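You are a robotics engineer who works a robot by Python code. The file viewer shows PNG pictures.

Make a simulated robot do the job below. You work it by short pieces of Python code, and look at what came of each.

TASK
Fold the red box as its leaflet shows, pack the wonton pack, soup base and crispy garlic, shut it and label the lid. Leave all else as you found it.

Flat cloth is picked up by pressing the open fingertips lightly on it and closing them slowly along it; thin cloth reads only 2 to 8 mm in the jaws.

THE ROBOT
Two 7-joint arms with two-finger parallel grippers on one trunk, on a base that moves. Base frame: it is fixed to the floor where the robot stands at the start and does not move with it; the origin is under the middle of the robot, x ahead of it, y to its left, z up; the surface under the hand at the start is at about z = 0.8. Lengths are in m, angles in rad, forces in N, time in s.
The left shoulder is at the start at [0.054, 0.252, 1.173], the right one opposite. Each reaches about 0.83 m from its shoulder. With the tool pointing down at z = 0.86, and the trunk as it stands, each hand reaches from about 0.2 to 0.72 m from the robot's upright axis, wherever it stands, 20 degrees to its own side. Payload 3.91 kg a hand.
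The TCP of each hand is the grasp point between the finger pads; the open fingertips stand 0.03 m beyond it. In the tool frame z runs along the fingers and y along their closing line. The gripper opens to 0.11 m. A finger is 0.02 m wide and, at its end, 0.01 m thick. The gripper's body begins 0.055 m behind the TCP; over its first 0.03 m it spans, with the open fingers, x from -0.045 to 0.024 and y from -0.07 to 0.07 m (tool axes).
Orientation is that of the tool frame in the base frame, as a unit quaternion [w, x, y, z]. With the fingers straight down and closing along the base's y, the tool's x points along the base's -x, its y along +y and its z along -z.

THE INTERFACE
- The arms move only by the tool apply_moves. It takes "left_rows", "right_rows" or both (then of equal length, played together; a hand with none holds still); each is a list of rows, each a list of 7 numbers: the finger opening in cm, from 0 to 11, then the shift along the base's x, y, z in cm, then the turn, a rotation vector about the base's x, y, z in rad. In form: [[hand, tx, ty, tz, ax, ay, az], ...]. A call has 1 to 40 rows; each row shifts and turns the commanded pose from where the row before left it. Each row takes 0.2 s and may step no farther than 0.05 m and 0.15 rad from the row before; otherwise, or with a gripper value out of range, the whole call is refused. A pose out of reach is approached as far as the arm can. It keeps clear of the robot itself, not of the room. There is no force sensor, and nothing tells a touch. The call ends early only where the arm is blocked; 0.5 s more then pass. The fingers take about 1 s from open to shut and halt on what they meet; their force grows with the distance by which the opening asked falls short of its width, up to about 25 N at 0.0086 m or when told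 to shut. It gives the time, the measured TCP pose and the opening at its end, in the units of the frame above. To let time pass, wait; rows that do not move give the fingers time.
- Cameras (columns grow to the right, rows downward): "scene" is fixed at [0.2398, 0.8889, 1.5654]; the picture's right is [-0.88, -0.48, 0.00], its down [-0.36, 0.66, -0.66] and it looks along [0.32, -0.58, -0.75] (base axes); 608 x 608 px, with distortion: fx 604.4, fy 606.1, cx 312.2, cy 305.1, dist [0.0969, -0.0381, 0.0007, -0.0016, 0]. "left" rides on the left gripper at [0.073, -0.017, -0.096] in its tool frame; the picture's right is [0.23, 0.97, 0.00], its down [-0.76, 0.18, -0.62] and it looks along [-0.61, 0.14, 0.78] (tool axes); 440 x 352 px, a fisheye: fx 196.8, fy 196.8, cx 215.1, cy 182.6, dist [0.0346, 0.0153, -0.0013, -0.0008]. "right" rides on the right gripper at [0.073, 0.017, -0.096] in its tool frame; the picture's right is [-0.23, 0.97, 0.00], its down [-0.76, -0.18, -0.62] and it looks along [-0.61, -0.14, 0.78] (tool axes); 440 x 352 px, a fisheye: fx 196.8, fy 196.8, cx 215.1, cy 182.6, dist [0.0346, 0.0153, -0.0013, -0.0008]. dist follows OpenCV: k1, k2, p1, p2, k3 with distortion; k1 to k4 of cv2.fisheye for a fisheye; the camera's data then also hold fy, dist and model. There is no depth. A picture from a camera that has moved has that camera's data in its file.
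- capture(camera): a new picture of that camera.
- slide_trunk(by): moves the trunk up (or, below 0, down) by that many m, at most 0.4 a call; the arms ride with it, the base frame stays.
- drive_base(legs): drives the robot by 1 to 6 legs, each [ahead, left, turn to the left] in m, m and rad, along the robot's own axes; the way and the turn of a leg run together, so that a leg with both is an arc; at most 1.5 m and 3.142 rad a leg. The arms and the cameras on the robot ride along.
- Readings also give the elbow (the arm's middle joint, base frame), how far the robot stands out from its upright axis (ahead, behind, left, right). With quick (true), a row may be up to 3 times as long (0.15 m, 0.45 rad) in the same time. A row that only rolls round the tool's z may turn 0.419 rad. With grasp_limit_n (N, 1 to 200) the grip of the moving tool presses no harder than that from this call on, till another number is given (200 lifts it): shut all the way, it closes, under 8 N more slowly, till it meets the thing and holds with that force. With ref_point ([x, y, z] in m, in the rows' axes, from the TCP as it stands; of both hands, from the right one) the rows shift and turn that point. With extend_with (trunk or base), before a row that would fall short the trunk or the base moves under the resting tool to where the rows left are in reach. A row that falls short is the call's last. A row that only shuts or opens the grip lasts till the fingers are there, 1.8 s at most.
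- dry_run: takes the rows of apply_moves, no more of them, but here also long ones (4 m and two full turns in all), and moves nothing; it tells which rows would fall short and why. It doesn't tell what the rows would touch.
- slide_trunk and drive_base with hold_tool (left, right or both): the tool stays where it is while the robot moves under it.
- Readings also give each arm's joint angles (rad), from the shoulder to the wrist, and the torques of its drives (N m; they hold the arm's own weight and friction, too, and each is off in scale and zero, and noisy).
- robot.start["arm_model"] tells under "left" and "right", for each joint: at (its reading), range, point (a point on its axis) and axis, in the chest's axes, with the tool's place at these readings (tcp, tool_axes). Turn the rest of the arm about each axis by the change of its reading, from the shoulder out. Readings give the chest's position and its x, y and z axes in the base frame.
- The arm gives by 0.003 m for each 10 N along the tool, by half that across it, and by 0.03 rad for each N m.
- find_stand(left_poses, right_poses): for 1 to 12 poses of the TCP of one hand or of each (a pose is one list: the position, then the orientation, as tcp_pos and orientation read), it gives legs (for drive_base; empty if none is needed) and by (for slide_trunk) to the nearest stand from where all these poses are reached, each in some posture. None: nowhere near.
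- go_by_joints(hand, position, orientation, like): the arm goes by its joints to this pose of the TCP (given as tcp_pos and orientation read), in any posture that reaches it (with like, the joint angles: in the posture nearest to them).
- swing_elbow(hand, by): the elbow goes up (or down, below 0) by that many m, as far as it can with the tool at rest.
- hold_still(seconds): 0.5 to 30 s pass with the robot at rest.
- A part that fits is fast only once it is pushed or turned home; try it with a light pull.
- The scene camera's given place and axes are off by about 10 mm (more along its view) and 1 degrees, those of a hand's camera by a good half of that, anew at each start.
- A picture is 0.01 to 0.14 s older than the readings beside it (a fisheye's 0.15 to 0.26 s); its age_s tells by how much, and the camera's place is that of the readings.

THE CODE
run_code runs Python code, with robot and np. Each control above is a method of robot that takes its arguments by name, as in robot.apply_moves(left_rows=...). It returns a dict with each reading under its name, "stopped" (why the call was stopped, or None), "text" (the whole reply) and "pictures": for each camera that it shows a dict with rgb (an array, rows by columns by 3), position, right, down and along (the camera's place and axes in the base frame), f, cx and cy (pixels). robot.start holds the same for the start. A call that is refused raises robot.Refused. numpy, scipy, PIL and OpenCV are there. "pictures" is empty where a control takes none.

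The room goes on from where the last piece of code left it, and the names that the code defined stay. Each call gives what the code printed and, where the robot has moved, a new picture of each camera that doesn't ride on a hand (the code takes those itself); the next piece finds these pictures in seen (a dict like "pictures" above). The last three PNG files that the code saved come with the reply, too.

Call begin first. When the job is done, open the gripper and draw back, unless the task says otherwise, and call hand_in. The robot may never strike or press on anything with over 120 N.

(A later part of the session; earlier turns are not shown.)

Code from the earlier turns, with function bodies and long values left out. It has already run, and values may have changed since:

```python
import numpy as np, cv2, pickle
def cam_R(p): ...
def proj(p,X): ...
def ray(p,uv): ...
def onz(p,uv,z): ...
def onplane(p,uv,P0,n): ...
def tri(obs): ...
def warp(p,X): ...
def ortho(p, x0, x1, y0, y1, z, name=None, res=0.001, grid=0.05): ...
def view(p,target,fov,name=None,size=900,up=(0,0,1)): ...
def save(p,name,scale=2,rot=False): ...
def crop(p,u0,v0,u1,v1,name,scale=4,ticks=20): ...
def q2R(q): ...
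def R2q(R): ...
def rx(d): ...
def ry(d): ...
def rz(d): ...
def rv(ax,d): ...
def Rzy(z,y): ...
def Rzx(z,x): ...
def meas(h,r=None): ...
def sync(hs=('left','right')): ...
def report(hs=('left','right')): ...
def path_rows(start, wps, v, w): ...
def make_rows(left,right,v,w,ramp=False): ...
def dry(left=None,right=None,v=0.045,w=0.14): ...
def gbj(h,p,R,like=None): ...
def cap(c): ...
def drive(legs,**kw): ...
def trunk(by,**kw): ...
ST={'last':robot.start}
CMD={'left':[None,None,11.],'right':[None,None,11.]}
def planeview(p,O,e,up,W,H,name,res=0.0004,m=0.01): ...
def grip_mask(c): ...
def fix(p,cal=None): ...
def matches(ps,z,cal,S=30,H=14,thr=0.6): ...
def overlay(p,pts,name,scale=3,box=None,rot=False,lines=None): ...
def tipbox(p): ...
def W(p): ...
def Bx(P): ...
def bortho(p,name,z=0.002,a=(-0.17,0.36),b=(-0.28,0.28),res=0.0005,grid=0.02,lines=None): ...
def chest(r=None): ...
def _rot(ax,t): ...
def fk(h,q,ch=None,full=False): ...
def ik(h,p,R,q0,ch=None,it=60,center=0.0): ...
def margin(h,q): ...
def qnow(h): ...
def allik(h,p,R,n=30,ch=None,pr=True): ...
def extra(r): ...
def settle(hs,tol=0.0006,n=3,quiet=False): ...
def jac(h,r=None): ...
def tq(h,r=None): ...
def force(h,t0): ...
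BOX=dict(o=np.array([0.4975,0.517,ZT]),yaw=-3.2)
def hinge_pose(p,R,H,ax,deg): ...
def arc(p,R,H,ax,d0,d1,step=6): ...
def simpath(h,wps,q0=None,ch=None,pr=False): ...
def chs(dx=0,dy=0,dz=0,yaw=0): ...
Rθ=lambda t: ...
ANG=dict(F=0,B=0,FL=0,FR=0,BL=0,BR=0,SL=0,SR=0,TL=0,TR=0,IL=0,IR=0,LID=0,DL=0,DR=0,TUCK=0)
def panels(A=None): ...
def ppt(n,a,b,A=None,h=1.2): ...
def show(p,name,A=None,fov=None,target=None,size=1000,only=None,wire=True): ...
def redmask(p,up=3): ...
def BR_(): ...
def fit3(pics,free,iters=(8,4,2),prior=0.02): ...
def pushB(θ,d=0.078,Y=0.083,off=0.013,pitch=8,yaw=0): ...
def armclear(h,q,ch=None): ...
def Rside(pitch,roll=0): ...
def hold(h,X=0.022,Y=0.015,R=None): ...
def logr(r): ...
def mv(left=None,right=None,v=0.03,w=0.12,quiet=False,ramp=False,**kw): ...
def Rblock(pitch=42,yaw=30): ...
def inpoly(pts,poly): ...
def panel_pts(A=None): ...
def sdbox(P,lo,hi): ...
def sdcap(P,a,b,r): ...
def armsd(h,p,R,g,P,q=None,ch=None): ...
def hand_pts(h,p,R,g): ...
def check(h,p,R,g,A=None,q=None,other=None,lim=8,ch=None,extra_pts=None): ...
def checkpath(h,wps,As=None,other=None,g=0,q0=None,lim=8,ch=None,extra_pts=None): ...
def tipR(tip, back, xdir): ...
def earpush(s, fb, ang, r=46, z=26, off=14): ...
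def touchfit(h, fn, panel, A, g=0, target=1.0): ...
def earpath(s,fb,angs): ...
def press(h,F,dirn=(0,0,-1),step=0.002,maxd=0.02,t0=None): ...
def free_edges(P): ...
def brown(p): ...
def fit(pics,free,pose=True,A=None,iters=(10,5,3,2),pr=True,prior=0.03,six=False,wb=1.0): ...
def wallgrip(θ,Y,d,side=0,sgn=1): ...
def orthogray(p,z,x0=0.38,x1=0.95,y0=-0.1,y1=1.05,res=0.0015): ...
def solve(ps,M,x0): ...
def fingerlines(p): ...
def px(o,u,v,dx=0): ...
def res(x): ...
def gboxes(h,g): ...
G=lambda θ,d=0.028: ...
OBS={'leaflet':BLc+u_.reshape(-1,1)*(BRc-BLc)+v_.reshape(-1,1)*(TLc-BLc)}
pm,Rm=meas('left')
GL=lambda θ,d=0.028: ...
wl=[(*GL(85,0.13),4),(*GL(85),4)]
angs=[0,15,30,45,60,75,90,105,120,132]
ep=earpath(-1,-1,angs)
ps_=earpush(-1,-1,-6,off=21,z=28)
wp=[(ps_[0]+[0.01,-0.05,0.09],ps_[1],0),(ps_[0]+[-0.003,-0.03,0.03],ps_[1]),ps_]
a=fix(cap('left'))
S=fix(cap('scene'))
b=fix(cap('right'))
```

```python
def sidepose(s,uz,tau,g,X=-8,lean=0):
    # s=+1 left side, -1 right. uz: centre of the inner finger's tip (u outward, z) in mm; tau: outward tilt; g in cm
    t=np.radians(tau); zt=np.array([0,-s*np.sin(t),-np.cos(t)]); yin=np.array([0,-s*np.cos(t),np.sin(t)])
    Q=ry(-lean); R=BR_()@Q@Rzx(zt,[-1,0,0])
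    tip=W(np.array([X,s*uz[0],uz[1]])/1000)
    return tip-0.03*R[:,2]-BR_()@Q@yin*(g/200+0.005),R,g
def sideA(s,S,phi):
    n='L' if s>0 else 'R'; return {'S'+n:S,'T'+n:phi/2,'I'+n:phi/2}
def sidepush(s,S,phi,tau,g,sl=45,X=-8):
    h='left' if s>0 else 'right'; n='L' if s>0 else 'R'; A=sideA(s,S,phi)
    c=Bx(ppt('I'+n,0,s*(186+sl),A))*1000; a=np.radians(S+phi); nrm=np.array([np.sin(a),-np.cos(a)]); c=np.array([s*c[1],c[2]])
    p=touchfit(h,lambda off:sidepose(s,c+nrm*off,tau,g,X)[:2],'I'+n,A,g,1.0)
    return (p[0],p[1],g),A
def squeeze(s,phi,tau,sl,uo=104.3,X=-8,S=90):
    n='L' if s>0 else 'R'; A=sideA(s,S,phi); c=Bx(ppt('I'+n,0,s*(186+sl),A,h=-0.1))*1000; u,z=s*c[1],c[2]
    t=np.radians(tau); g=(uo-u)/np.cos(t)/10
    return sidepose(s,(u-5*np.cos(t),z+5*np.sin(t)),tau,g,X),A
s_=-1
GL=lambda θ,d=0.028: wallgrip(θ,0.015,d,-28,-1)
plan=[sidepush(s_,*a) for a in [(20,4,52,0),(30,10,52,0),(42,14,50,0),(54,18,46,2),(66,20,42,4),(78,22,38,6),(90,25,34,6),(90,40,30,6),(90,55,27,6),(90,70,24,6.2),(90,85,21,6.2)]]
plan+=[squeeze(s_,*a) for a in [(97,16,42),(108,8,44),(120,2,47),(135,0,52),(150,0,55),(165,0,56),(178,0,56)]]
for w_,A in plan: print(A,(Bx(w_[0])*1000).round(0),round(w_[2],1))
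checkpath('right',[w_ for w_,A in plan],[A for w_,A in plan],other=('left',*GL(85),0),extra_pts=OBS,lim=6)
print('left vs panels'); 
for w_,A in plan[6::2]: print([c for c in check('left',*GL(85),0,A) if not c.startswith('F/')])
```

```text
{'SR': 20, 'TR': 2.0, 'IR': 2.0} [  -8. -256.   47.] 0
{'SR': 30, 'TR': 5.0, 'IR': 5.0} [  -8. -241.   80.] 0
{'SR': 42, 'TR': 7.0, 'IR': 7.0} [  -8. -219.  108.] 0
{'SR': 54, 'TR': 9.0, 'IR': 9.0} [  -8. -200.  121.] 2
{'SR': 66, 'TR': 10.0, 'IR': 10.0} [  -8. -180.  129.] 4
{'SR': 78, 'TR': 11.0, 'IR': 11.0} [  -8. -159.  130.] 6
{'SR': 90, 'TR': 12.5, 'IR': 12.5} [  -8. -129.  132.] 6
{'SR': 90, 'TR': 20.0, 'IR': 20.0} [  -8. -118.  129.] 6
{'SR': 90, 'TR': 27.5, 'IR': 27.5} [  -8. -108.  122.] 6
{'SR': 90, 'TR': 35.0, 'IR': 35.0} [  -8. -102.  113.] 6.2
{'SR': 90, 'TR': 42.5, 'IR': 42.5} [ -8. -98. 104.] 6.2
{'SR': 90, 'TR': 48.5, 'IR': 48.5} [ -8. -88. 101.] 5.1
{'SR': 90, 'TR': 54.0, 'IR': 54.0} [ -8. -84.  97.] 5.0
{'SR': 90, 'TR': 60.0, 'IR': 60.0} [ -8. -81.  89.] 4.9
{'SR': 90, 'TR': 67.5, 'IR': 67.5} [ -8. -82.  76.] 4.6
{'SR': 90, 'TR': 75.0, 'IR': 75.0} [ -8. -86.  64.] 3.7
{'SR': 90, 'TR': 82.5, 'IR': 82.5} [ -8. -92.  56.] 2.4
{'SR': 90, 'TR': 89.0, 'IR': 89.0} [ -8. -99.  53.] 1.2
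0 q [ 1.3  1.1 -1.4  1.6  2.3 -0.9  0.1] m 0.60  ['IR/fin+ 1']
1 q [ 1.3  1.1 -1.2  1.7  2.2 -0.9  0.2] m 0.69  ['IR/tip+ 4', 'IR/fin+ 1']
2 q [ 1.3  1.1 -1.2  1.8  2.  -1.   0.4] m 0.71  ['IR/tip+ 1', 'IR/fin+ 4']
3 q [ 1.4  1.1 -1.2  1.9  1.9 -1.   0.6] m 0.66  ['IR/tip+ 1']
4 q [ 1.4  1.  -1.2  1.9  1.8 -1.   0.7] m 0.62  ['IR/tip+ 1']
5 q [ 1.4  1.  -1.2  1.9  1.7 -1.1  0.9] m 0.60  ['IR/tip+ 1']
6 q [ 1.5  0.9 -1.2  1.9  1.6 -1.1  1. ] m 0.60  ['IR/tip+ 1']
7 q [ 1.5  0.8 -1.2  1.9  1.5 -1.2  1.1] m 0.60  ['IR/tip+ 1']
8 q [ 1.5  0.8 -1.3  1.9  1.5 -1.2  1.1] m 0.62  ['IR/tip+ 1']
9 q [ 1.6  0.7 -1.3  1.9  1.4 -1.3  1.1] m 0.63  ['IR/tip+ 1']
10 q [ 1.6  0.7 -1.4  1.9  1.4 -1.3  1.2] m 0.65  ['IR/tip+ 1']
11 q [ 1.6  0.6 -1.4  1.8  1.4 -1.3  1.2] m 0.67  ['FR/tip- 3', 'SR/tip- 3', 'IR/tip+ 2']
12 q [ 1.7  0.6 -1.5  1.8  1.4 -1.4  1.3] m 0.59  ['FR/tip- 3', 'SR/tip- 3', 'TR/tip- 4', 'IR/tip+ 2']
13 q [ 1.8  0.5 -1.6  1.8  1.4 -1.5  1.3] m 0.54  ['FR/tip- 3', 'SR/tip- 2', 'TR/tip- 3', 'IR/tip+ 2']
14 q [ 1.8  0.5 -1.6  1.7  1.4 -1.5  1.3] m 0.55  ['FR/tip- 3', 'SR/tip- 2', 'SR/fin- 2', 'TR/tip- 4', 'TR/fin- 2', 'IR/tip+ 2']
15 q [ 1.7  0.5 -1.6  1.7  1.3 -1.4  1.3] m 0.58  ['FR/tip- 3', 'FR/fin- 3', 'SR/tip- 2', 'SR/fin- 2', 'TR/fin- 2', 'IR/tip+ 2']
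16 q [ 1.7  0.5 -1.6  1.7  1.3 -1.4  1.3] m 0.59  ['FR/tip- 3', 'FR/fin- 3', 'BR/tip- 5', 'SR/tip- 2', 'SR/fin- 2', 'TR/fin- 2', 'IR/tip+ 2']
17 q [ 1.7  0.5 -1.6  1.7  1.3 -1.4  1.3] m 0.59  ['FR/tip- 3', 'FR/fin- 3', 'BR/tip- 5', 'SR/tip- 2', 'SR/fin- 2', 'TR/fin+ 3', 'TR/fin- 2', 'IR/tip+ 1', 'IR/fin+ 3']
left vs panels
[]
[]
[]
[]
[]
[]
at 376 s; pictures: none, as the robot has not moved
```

```python
pe,Re,_=sidepose(-1,(232,21),52,0)
wr=[(W([-0.02,-0.27,0.15]),Rzx(BR_()@[0,0.3,-1],BR_()@[-1,-0.5,0]),0),(pe+BR_()@[0,-0.065,0.04],Re,0),(pe+BR_()@[0,-0.055,0.0],Re,0)]
checkpath('right',wr,extra_pts=OBS); dry(right=wr+[(pe,Re)])
mv(right=wr); settle('right')
mv(left=(*GL(86),4),v=0.01); settle('left'); mv(left=(None,None,0))
p,R=GL(82); mv(left=(p+[0,0,0.07],R),v=0.012)
S=fix(cap('scene')); b=fix(cap('right'))
BOXF=dict(BOX); BOXF['o']=BOX['o'].copy(); ANGF=dict(ANG)
BOX.update(o=BOX['o']+[0,0,0.065],pitch=3)
fit([S,b],['F','B'],six=True); print(ppt('IR',0,-261),ppt('IR',-30,-261))
overlay(b,None,'r.png',2.5,lines=list(panels().values()),rot=True)
BOX.clear(); BOX.update(BOXF); ANG.update(ANGF)
```

```text
0 q [ 1.9  1.1 -1.6  2.   1.7 -1.3  0.4] m 0.54  []
1 q [ 1.4  1.2 -1.4  1.6  2.4 -1.  -0. ] m 0.49  []
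2 q [ 1.2  1.2 -1.2  1.5  2.3 -1.  -0.1] m 0.57  []
every row is in reach
R p [0.4824 0.2103 0.8355] err mm [-1.1  1.8 -0. ] deg [ 0.4  0.5 -0.5] gap 0.0001 q [ 1.53  1.18 -1.67  1.51  2.52 -0.93 -0.19] elb [ 0.22 -0.01  1.11]
R p [0.4846 0.209  0.8358] err mm [1.1 0.5 0.3] deg [0.1 0.4 0.1] gap 0.0001 q [ 1.53  1.18 -1.67  1.51  2.5  -0.94 -0.19] elb [ 0.21 -0.01  1.11]
L p [0.446  0.5557 0.8532] err mm [ 1.1  1.  -2.4] deg [-0.1 -0.1 -0.1] gap 0.0400 q [ 1.48  0.56 -1.47  1.93  1.21 -1.07 -0.33] elb [0.35 0.94 1.04]
L p [0.443  0.5546 0.8544] err mm [-1.9 -0.1 -1.2] deg [-0.1 -0.1 -0.1] gap 0.0400 q [ 1.48  0.56 -1.47  1.93  1.21 -1.07 -0.32] elb [0.35 0.94 1.04]
L p [0.4431 0.5547 0.8545] err mm [-1.8 -0.  -1.1] deg [-0.1 -0.1 -0.1] gap 0.0028 q [ 1.48  0.56 -1.47  1.93  1.21 -1.07 -0.32] elb [0.35 0.94 1.04]
L p [0.4397 0.5562 0.9232] err mm [-1.5  1.2 -2. ] deg [-0.1 -0.   0.1] gap 0.0028 q [ 1.59  0.58 -1.42  2.07  1.23 -1.16 -0.22] elb [0.36 0.95 1.07]
box [0.5088 0.5222 0.8452] -4.4 (np.float64(21.7), np.float64(-0.4)) {'F': 59.6, 'B': 84.3} n [256, 352] [207, 254] med px 0.67
[0.48998309 0.26184914 0.84809132] [0.46218988 0.26398629 0.85918053]
at 388 s; pictures: scene, r.png
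```

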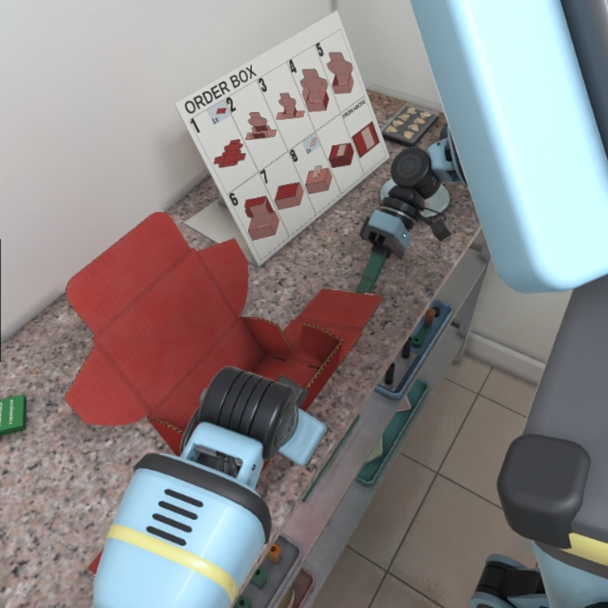

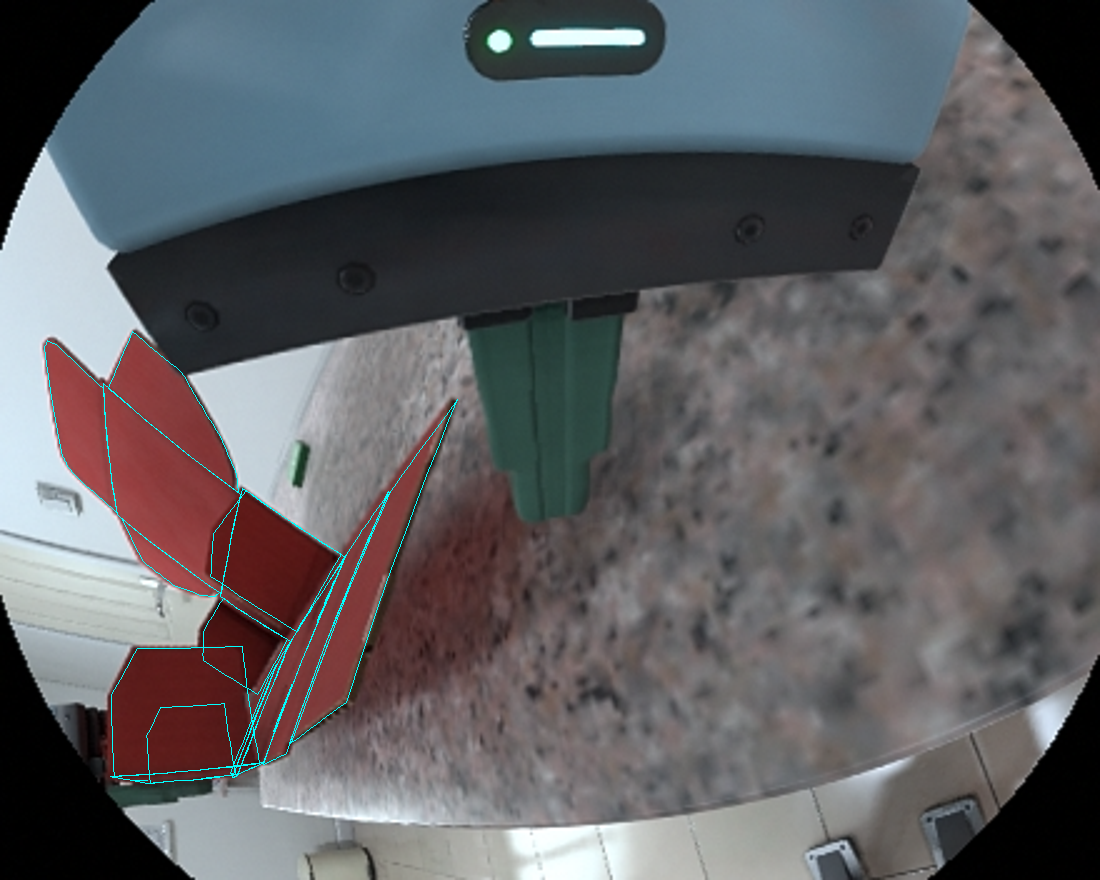

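```python
pe,Re,_=sidepose(-1,(233,19),52,0,X=-24)
mv(right=(pe,Re),v=0.012)
p,R=GL(86); pe2,_,_=sidepose(-1,(226,21),52,0,X=-16)
mv(left=(p+[0,0,0.025],R),v=0.012)
mv(left=(p+[0,0,-0.004],R),right=(pe2,Re),v=0.006)
S=fix(cap('scene')); b=fix(cap('right'))
fit([S,b],['B','SR','TR'],A=dict(SR=15))
overlay(b,None,'r.png',2.5,lines=list(panels().values()),rot=True); show(S,'s.png');
```

```text
R p [0.4705 0.2604 0.8342] err mm [-0.7 -3.1  0.7] deg [0.  0.4 0.2] gap 0.0001 q [ 1.52  1.15 -1.67  1.65  2.43 -0.8  -0.07] elb [ 0.22 -0.01  1.11]
L p [0.4443 0.5542 0.8769] err mm [-0.6 -0.5 -3.7] deg [-0.1 -0.1 -0.1] gap 0.0028 q [ 1.51  0.56 -1.45  1.96  1.24 -1.11 -0.3 ] elb [0.35 0.94 1.05]
L p [0.4466 0.5551 0.8546] err mm [1.7 0.4 3. ] deg [-0.2 -0.3 -0.1] gap 0.0028 q [ 1.47  0.56 -1.46  1.92  1.2  -1.07 -0.33] elb [0.35 0.94 1.04]
R p [0.4783 0.2687 0.8367] err mm [-1.3 -1.2  1.2] deg [0.  0.3 0.2] gap 0.0001 q [ 1.53  1.13 -1.67  1.64  2.42 -0.8  -0.05] elb [ 0.23 -0.    1.1 ]
box [0.5135 0.522  0.8   ] -3.82  {'B': 81.9, 'SR': 13.4, 'TR': 11.2} n [284, 298] [175, 350] med px 0.88
at 392 s; pictures: scene, r.png, s.png
```

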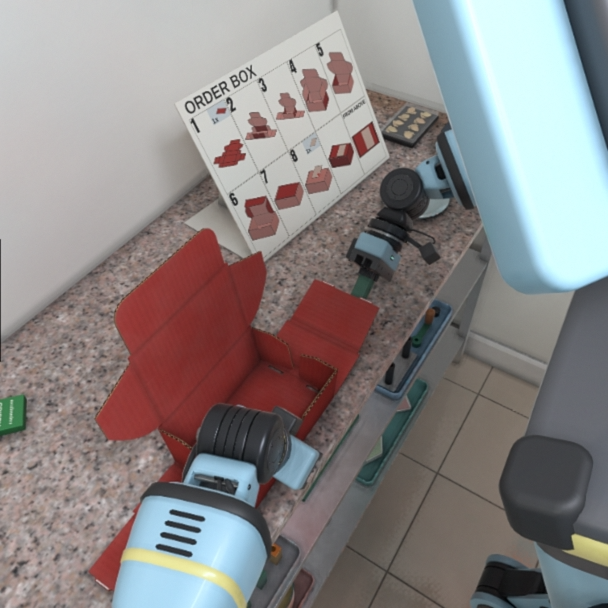

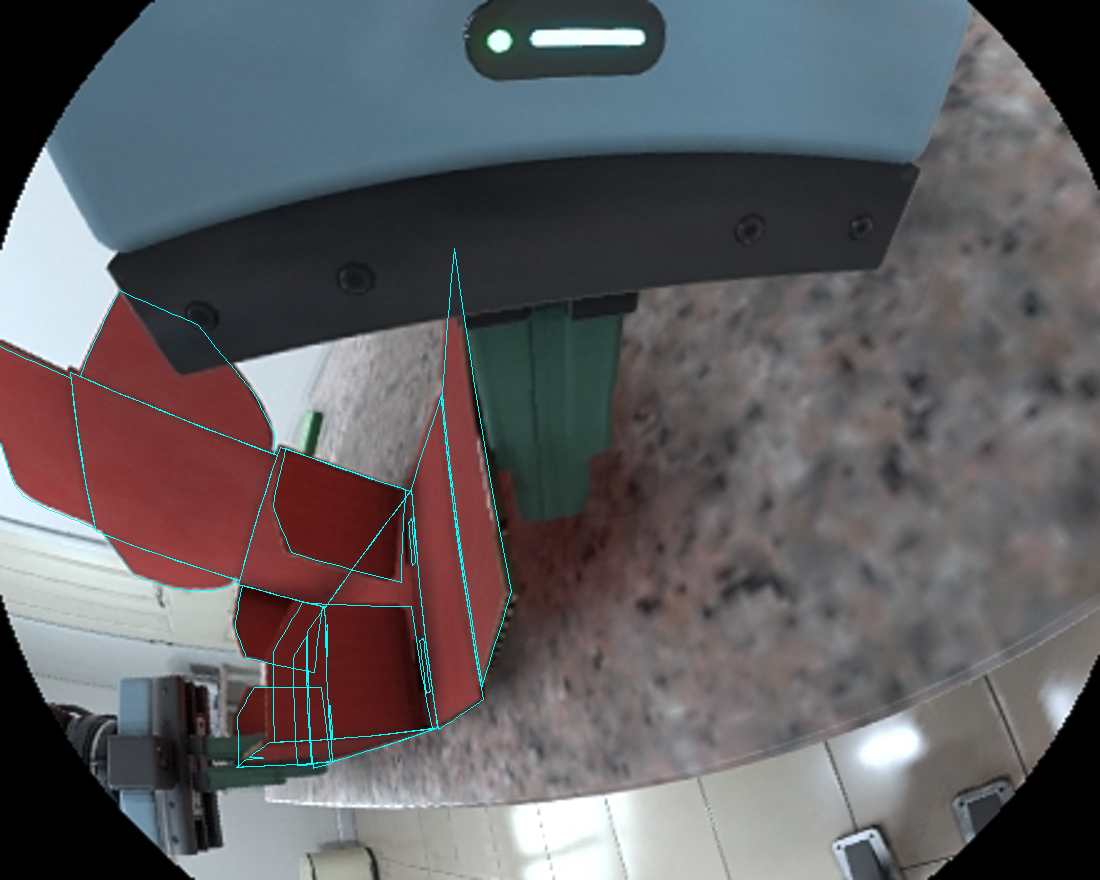

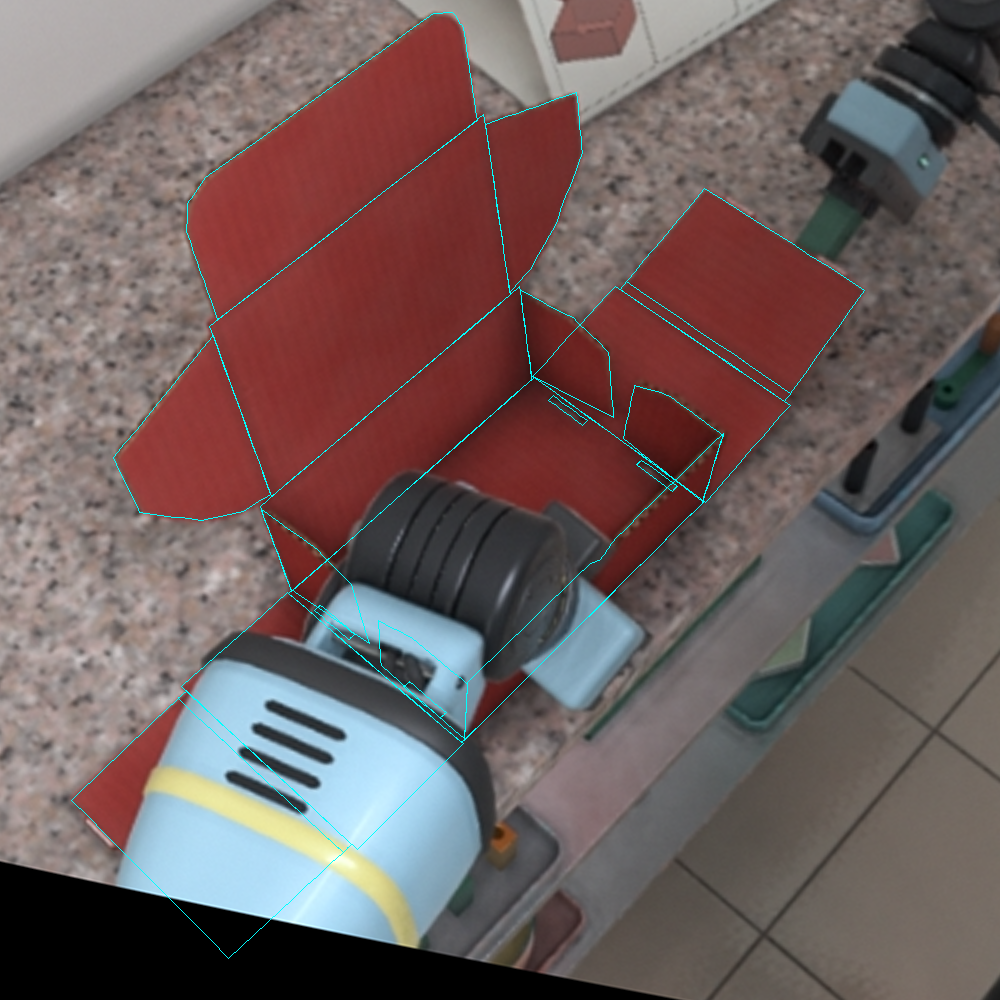

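```python
mv(left=(CMD['left'][0]-[0,0,0.005],None))
ANG.update(TR=0,IR=0,SR=0)
plan=[sidepush(s_,*a,X=-14) for a in [(20,8,52,0),(30,12,52,0),(42,16,50,0),(54,18,46,2),(66,20,42,4),(78,22,38,6)]]
mv(right=[w_ for w_,A in plan[:4]],v=0.008,ramp=True)
S=fix(cap('scene')); b=fix(cap('right')); fit([S,b],['B','SR','IR'],A=plan[3][1]); report(['left'])
overlay(b,None,'r0.png',2.5,lines=list(panels().values()),rot=True)
mv(right=[w_ for w_,A in plan[4:]],v=0.008,ramp=True)
S=fix(cap('scene')); b=fix(cap('right')); fit([S,b],['B','SR','IR'],A=plan[-1][1]); report(['left'])
overlay(b,None,'r.png',2.5,lines=list(panels().values()),rot=True); show(S,'s.png');
```

```text
L p [0.4465 0.5551 0.8545] err mm [1.6 0.4 7.9] deg [-0.2 -0.5  0. ] gap 0.0028 q [ 1.47  0.56 -1.46  1.92  1.2  -1.07 -0.33] elb [0.35 0.94 1.04]
R p [0.4851 0.3219 0.9226] err mm [-1.1 -1.5  1.2] deg [ 0.2  0.2 -0.1] gap 0.0197 q [ 1.84  1.11 -1.78  1.86  2.17 -0.78  0.43] elb [ 0.25 -0.    1.15]
box [0.5134 0.5217 0.8   ] -3.8  {'B': 81.8, 'SR': 56.5, 'IR': 5.6} n [284, 221] [149, 213] med px 0.84
L p [0.4466 0.555  0.8545] err mm [1.7 0.3 7.9] deg [-0.3 -0.5 -0.3] gap 0.0028 q [ 1.47  0.56 -1.46  1.92  1.2  -1.07 -0.33] elb [0.35 0.94 1.04]
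R p [0.4892 0.3629 0.9317] err mm [ 0.2 -1.3  1.4] deg [ 0.1  0.3 -0.2] gap 0.0605 q [ 1.95  0.98 -1.84  1.92  1.95 -0.78  0.76] elb [0.28 0.02 1.16]
box [0.5132 0.5215 0.8   ] -3.89  {'B': 81.8, 'SR': 82.0, 'IR': 2.6} n [266, 211] [205, 167] med px 0.86
L p [0.4466 0.555  0.8545] err mm [1.7 0.3 7.9] deg [-0.3 -0.6  0.1] gap 0.0028 q [ 1.47  0.56 -1.46  1.92  1.2  -1.07 -0.33] elb [0.35 0.94 1.04]
at 399 s; pictures: scene, r0.png, r.png, s.png
```

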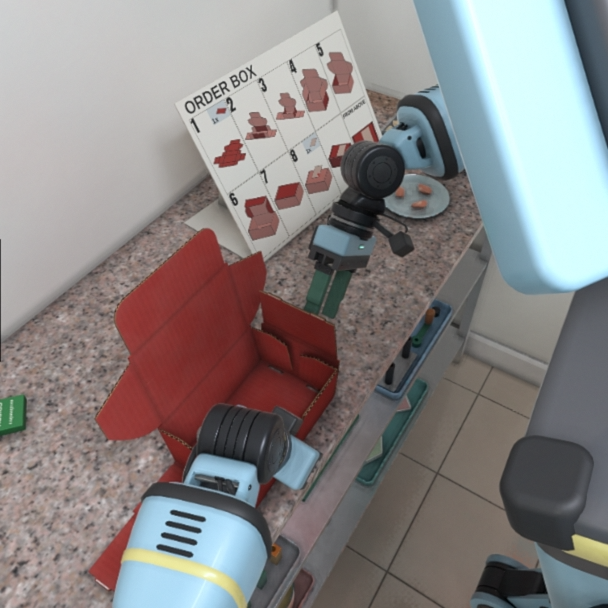

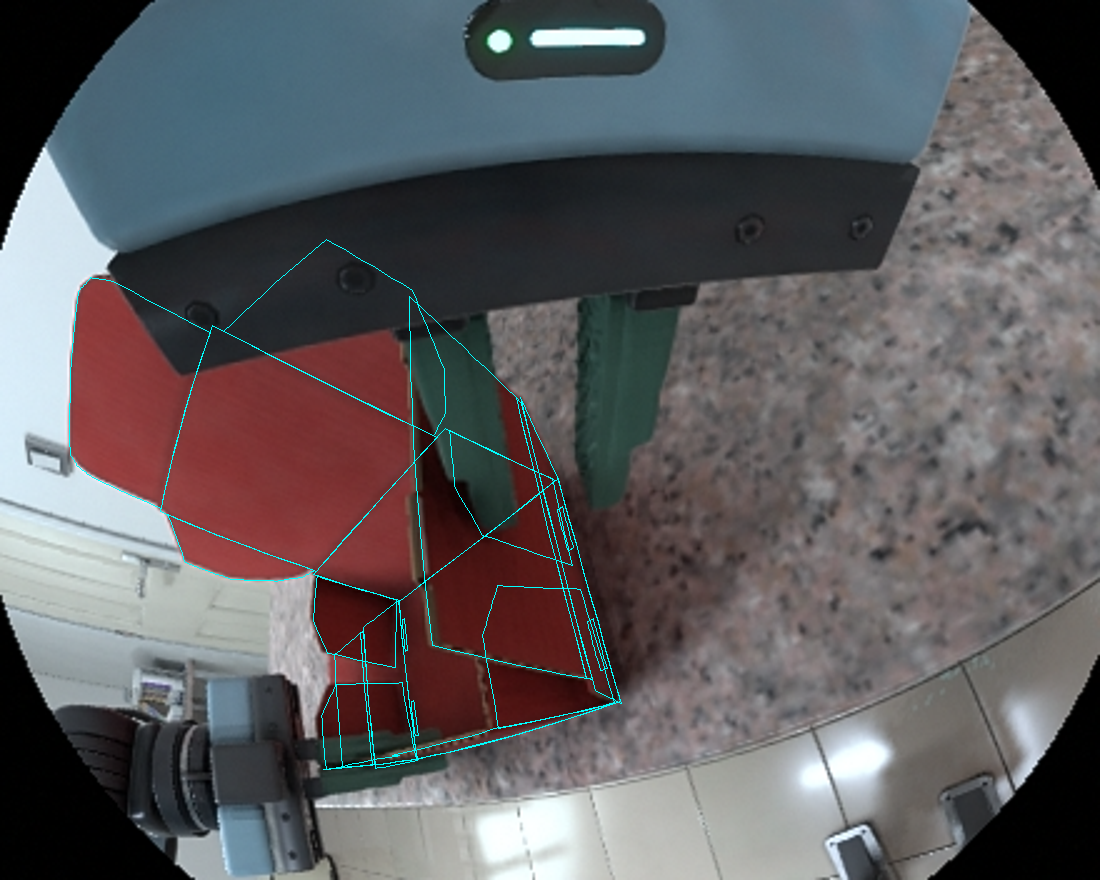

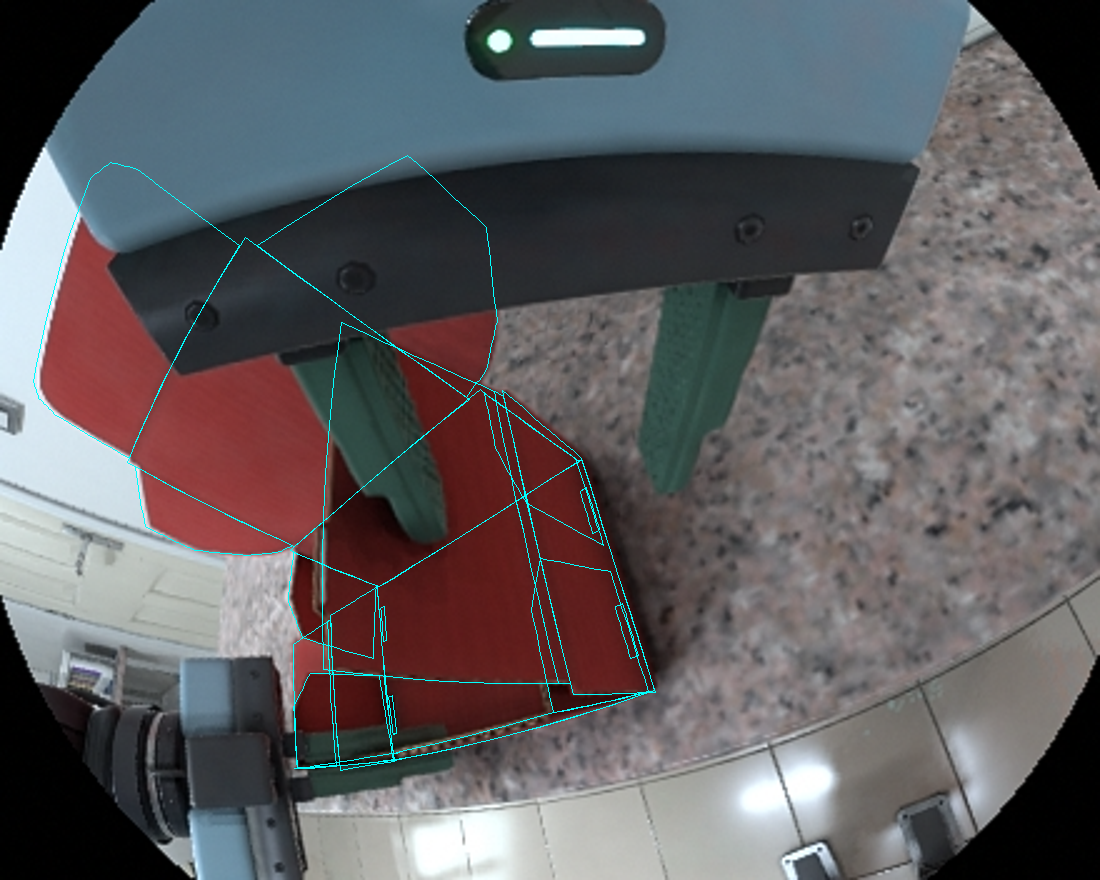

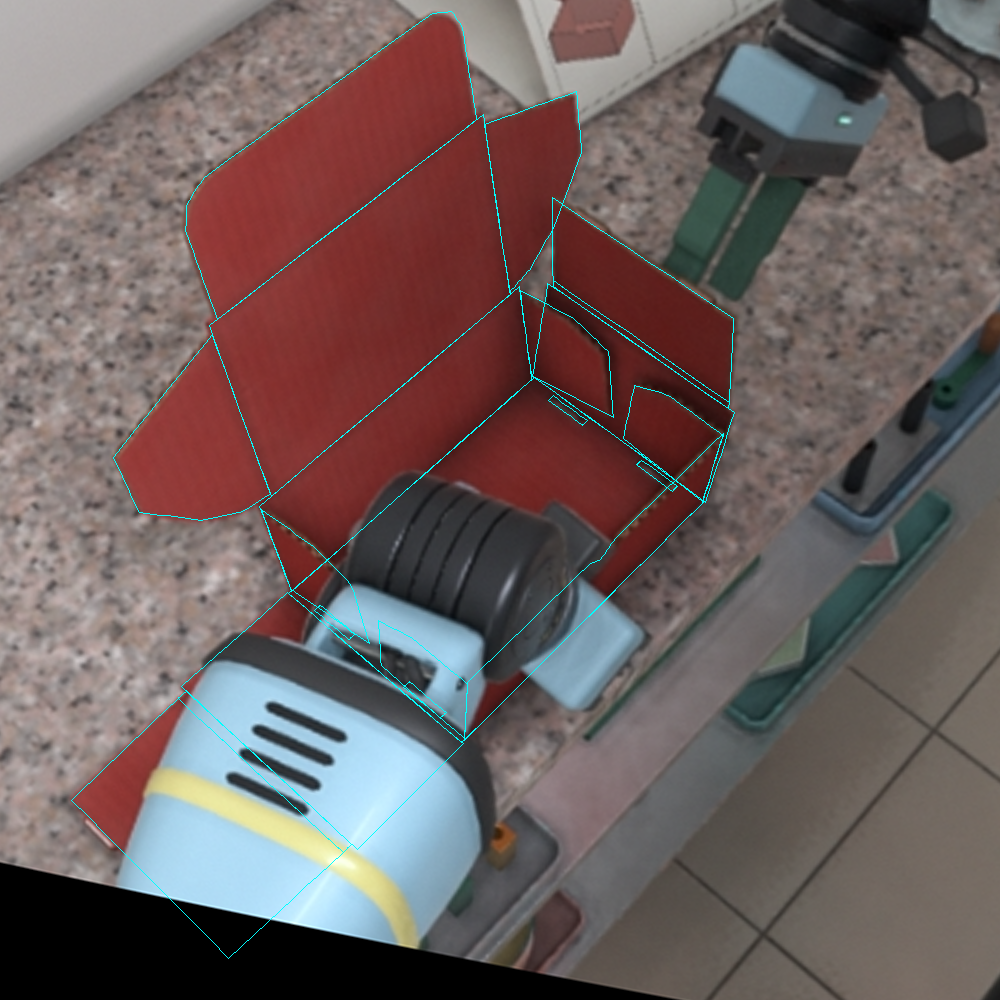

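```python
plan=[sidepush(s_,*a,X=-10) for a in [(90,15,35,6),(90,28,33,6),(90,42,30,6),(90,56,27,6)]]
mv(right=[w_ for w_,A in plan],v=0.006,ramp=True)
S=fix(cap('scene')); b=fix(cap('right')); fit([S,b],['B','SR','IR'],A=plan[-1][1]); report(['left'])
overlay(b,None,'r0.png',2.5,lines=list(panels().values()),rot=True)
plan=[sidepush(s_,*a,X=-10) for a in [(90,70,24,6.2),(90,85,21,6.2)]]
mv(right=[w_ for w_,A in plan],v=0.006,ramp=True)
S=fix(cap('scene')); b=fix(cap('right')); fit([S,b],['B','SR','IR'],A=plan[-1][1]); report(['left'])
overlay(b,None,'r.png',2.5,lines=list(panels().values()),rot=True); show(S,'s.png');
```

```text
R p [0.4963 0.413  0.9226] err mm [ 0.4 -2.1  1.2] deg [ 0.2 -0.1 -0.1] gap 0.0605 q [ 2.06  0.76 -1.94  1.9   1.76 -0.82  1.08] elb [0.34 0.08 1.19]
box [0.5133 0.5218 0.8   ] -3.79  {'B': 82.0, 'SR': 89.9, 'IR': 25.4} n [321, 208] [291, 294] med px 0.75
L p [0.4467 0.5549 0.8545] err mm [1.8 0.2 7.9] deg [-0.2 -0.5 -0. ] gap 0.0028 q [ 1.48  0.56 -1.48  1.92  1.2  -1.06 -0.32] elb [0.35 0.94 1.04]
R p [0.4957 0.4236 0.9065] err mm [-1.2 -1.5  2.1] deg [ 0.3  0.  -0.1] gap 0.0619 q [ 2.07  0.67 -1.98  1.87  1.7  -0.87  1.16] elb [0.35 0.1  1.19]
box [0.5127 0.5218 0.8   ] -4.04  {'B': 82.3, 'SR': 89.5, 'IR': 42.7} n [283, 191] [172, 221] med px 0.84
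L p [0.4467 0.5549 0.8545] err mm [1.8 0.2 7.9] deg [-0.3 -0.6 -0.1] gap 0.0028 q [ 1.48  0.56 -1.48  1.92  1.2  -1.06 -0.32] elb [0.35 0.94 1.04]
at 402 s; pictures: scene, r0.png, r.png, s.png
```

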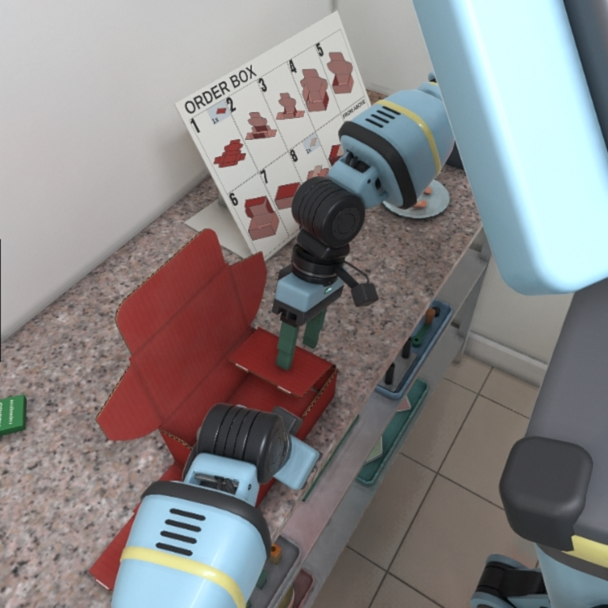

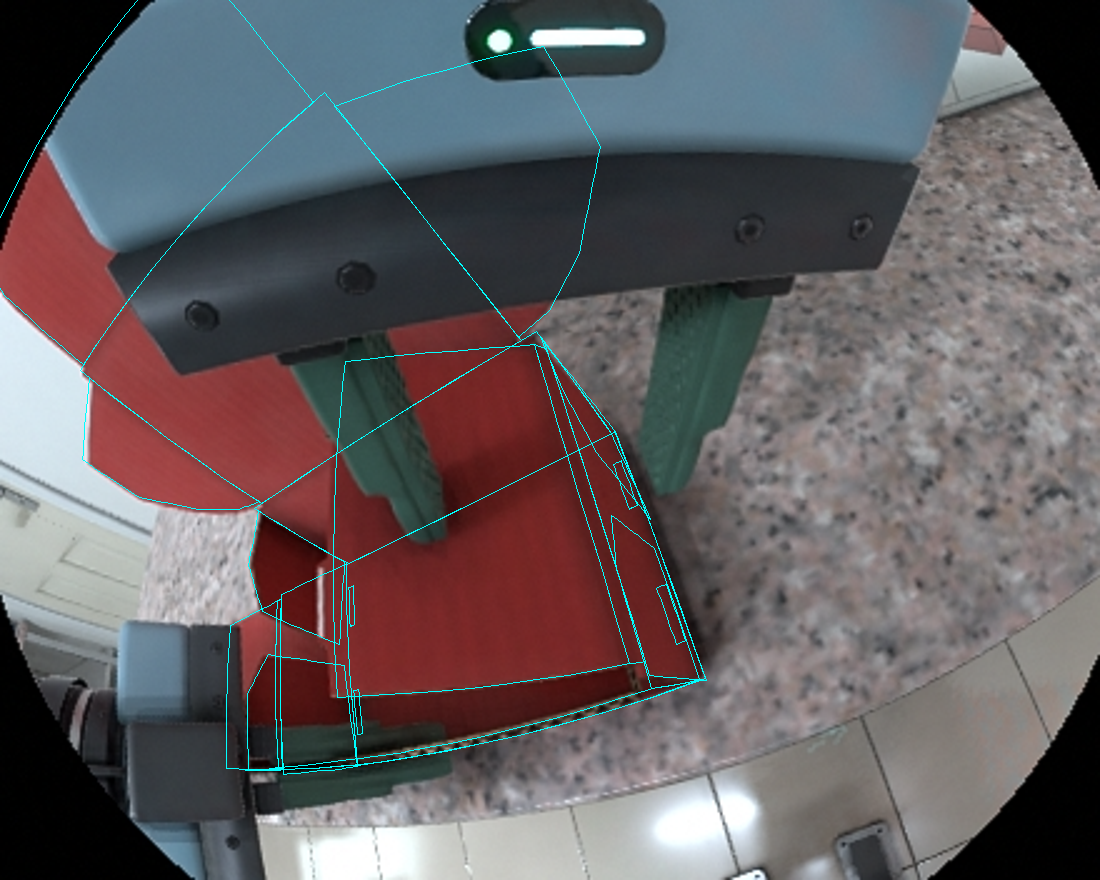

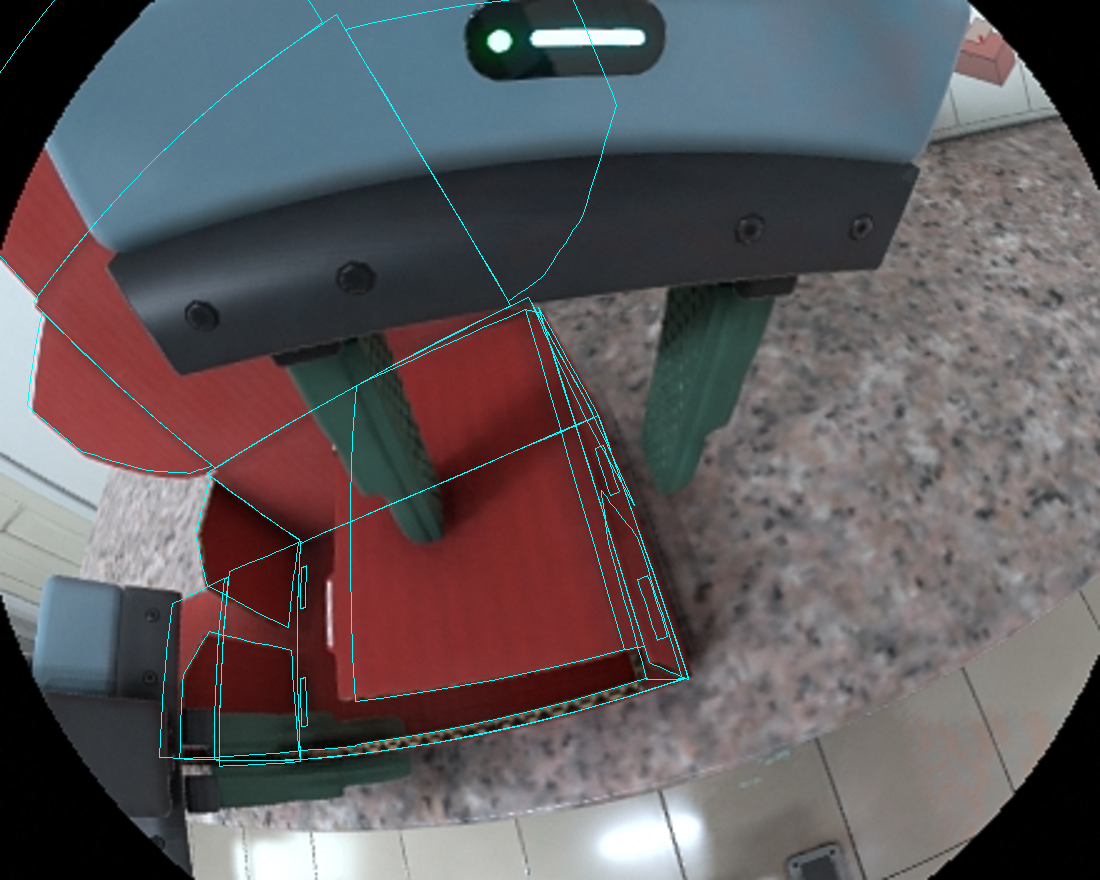

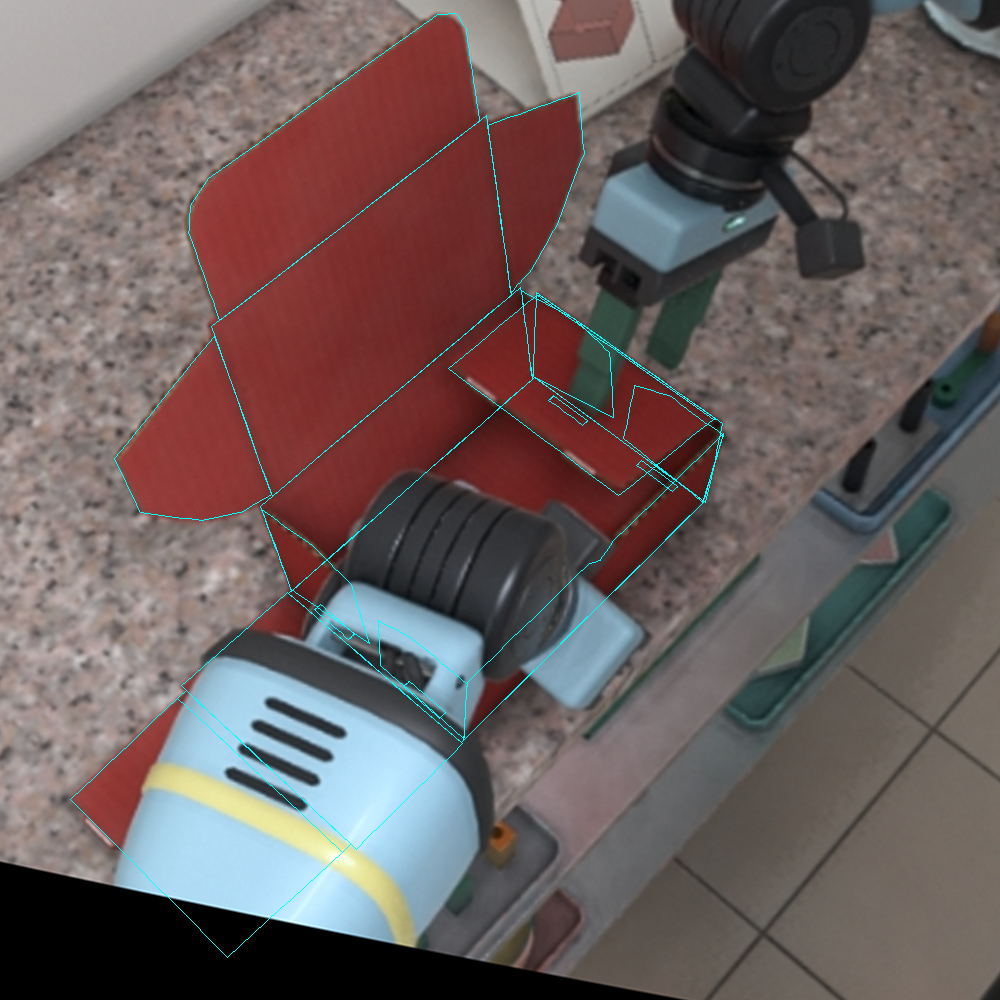

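```python
plan=[squeeze(s_,*a,X=-8) for a in [(97,16,44),(108,8,46),(120,2,48),(135,0,52)]]
mv(right=[(*w_,3) for w_,A in plan],v=0.004,ramp=True)
S=fix(cap('scene')); b=fix(cap('right')); fit([S,b],['B','SR','IR'],A=plan[-1][1]); report(['left'])
overlay(b,None,'r.png',2.5,lines=list(panels().values()),rot=True); show(S,'s.png',fov=20,wire=False);
```

```text
R p [0.4992 0.4378 0.8782] err mm [ 0.2 -3.2  2.6] deg [-0.  -0.1 -0.2] gap 0.0465 q [ 2.11  0.38 -2.08  1.73  1.64 -1.1   1.36] elb [0.39 0.18 1.2 ]
box [0.5128 0.5221 0.8   ] -3.86  {'B': 83.6, 'SR': 88.3, 'IR': 79.4} n [250, 105] [206, 258] med px 0.75
L p [0.4467 0.5549 0.8545] err mm [1.8 0.2 7.9] deg [-0.3 -0.6 -0.1] gap 0.0028 q [ 1.48  0.56 -1.48  1.92  1.2  -1.06 -0.32] elb [0.35 0.94 1.04]
at 405 s; pictures: scene, r.png, s.png
```

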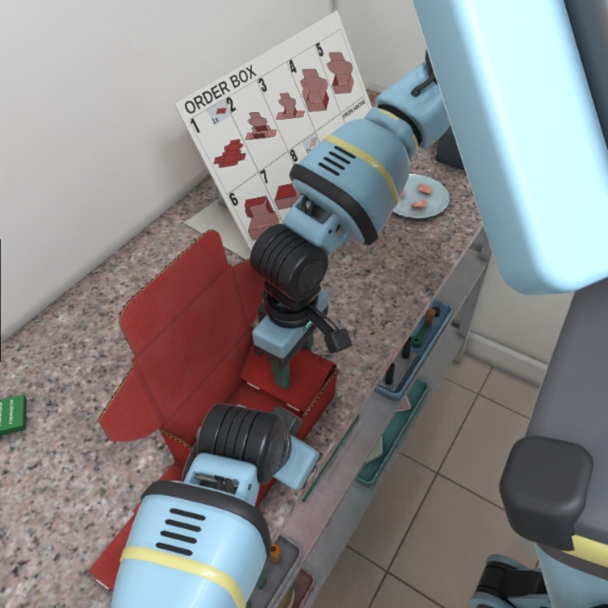

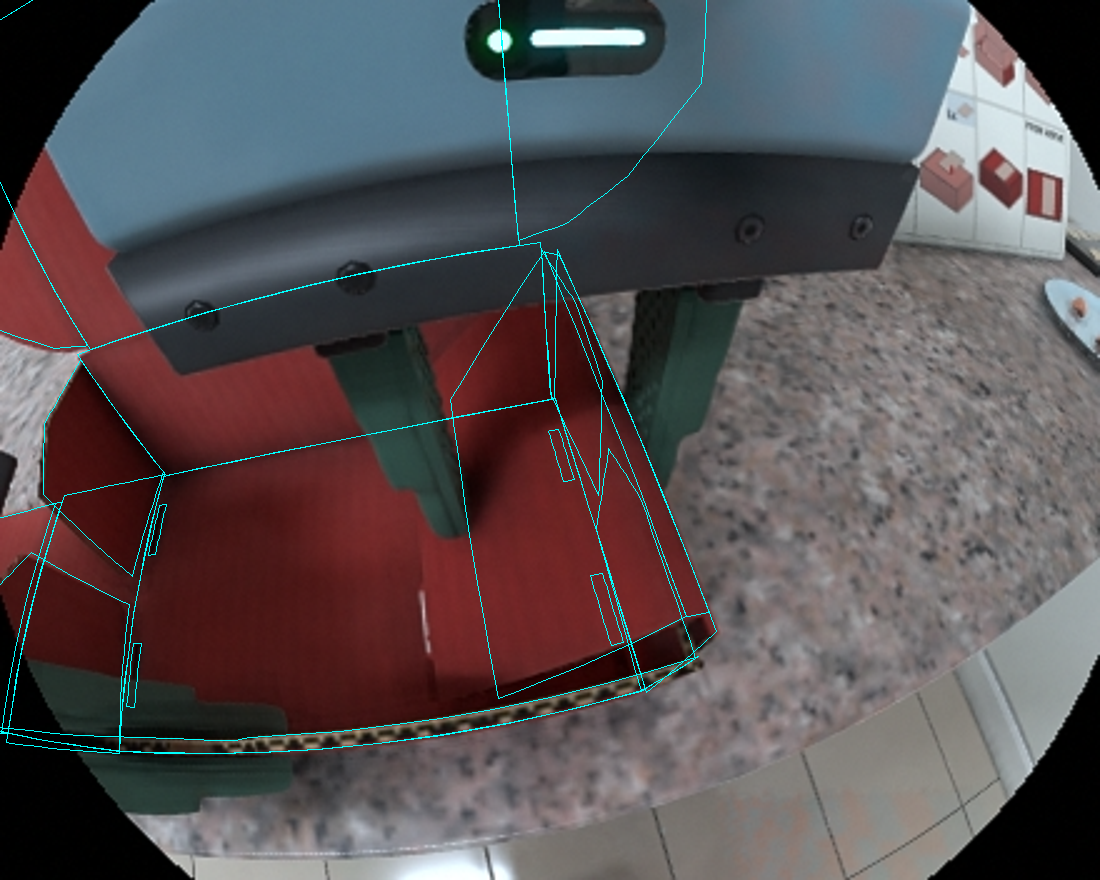

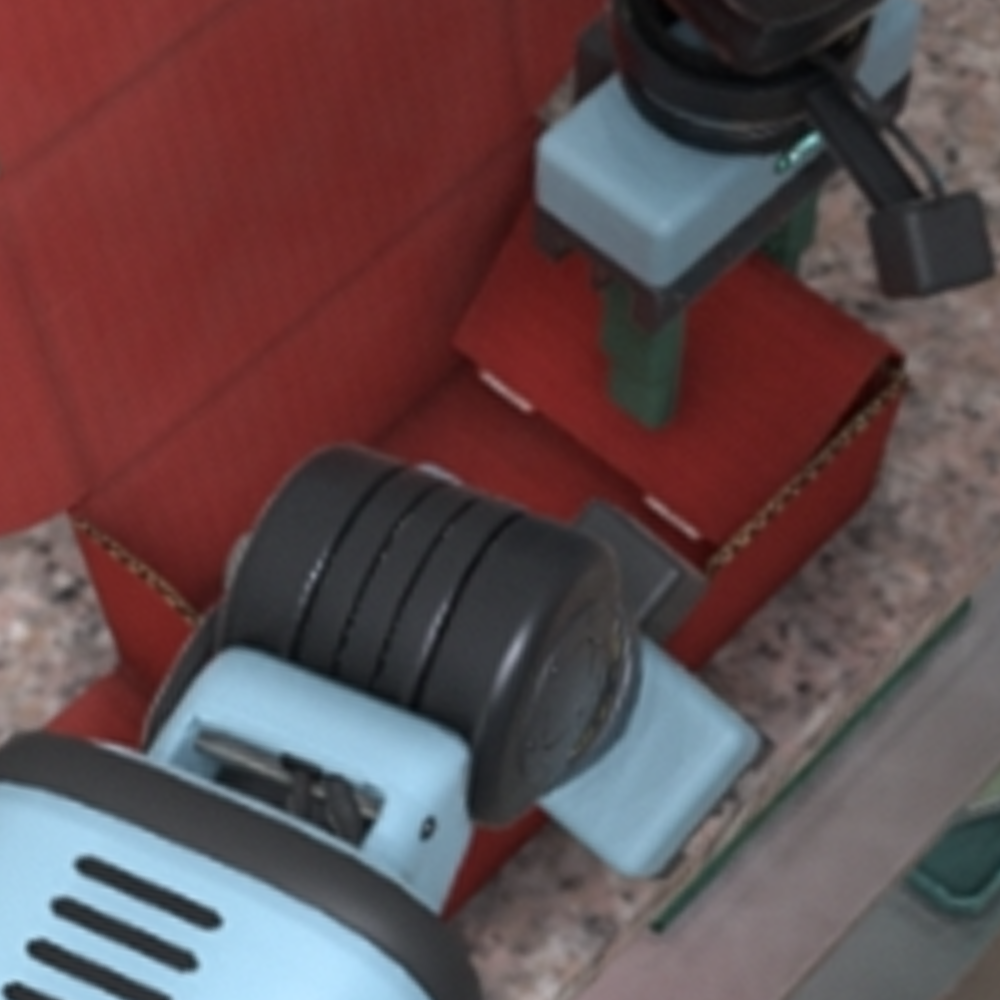

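```python
plan=[squeeze(s_,*a,X=-6,uo=102.8) for a in [(148,0,55),(160,0,57),(170,0,58)]]
mv(right=[(*w_,3) for w_,A in plan],v=0.004,ramp=True)
b=fix(cap('right')); ANG.update(plan[-1][1]); overlay(b,None,'r0.png',2.5,lines=list(panels().values()),rot=True)
w_,A=squeeze(s_,180,0,58,X=-6,uo=103.0)
mv(right=[(*w_,4)],v=0.003,ramp=True)
mv(right=[(None,None,0.0,3)]); ST['last']=robot.hold_still(seconds=1); report()
b=fix(cap('right')); ANG.update(A); save(b,'r.png',2.5,rot=True)
S=fix(cap('scene')); show(S,'s.png',fov=20,wire=False);
```

```text
R p [0.5006 0.4279 0.8553] err mm [ 0.1 -1.   2.5] deg [0.  0.1 0.1] gap 0.0189 q [ 2.08  0.39 -2.12  1.71  1.61 -1.05  1.34] elb [0.39 0.18 1.2 ]
R p [0.4992 0.4231 0.8547] err mm [-0.9 -0.7  3.5] deg [0.  0.  0.1] gap 0.0102 q [ 2.08  0.4  -2.13  1.72  1.61 -1.05  1.33] elb [0.39 0.18 1.2 ]
R p [0.4991 0.4228 0.8545] err mm [-1.  -1.   3.3] deg [-0.1 -0.1  0.1] gap 0.0088 q [ 2.08  0.4  -2.13  1.72  1.61 -1.05  1.34] elb [0.39 0.18 1.2 ]
L p [0.4467 0.5549 0.8545] err mm [1.8 0.2 7.9] deg [-0.2 -0.6 -0.1] gap 0.0028 q [ 1.48  0.56 -1.48  1.92  1.2  -1.06 -0.32] elb [0.35 0.94 1.04]
R p [0.4991 0.4228 0.8545] err mm [-1.  -1.   3.3] deg [-0.1 -0.1  0.1] gap 0.0088 q [ 2.08  0.4  -2.13  1.72  1.61 -1.05  1.34] elb [0.39 0.18 1.2 ]
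at 411 s; pictures: scene, r0.png, r.png, s.png
```

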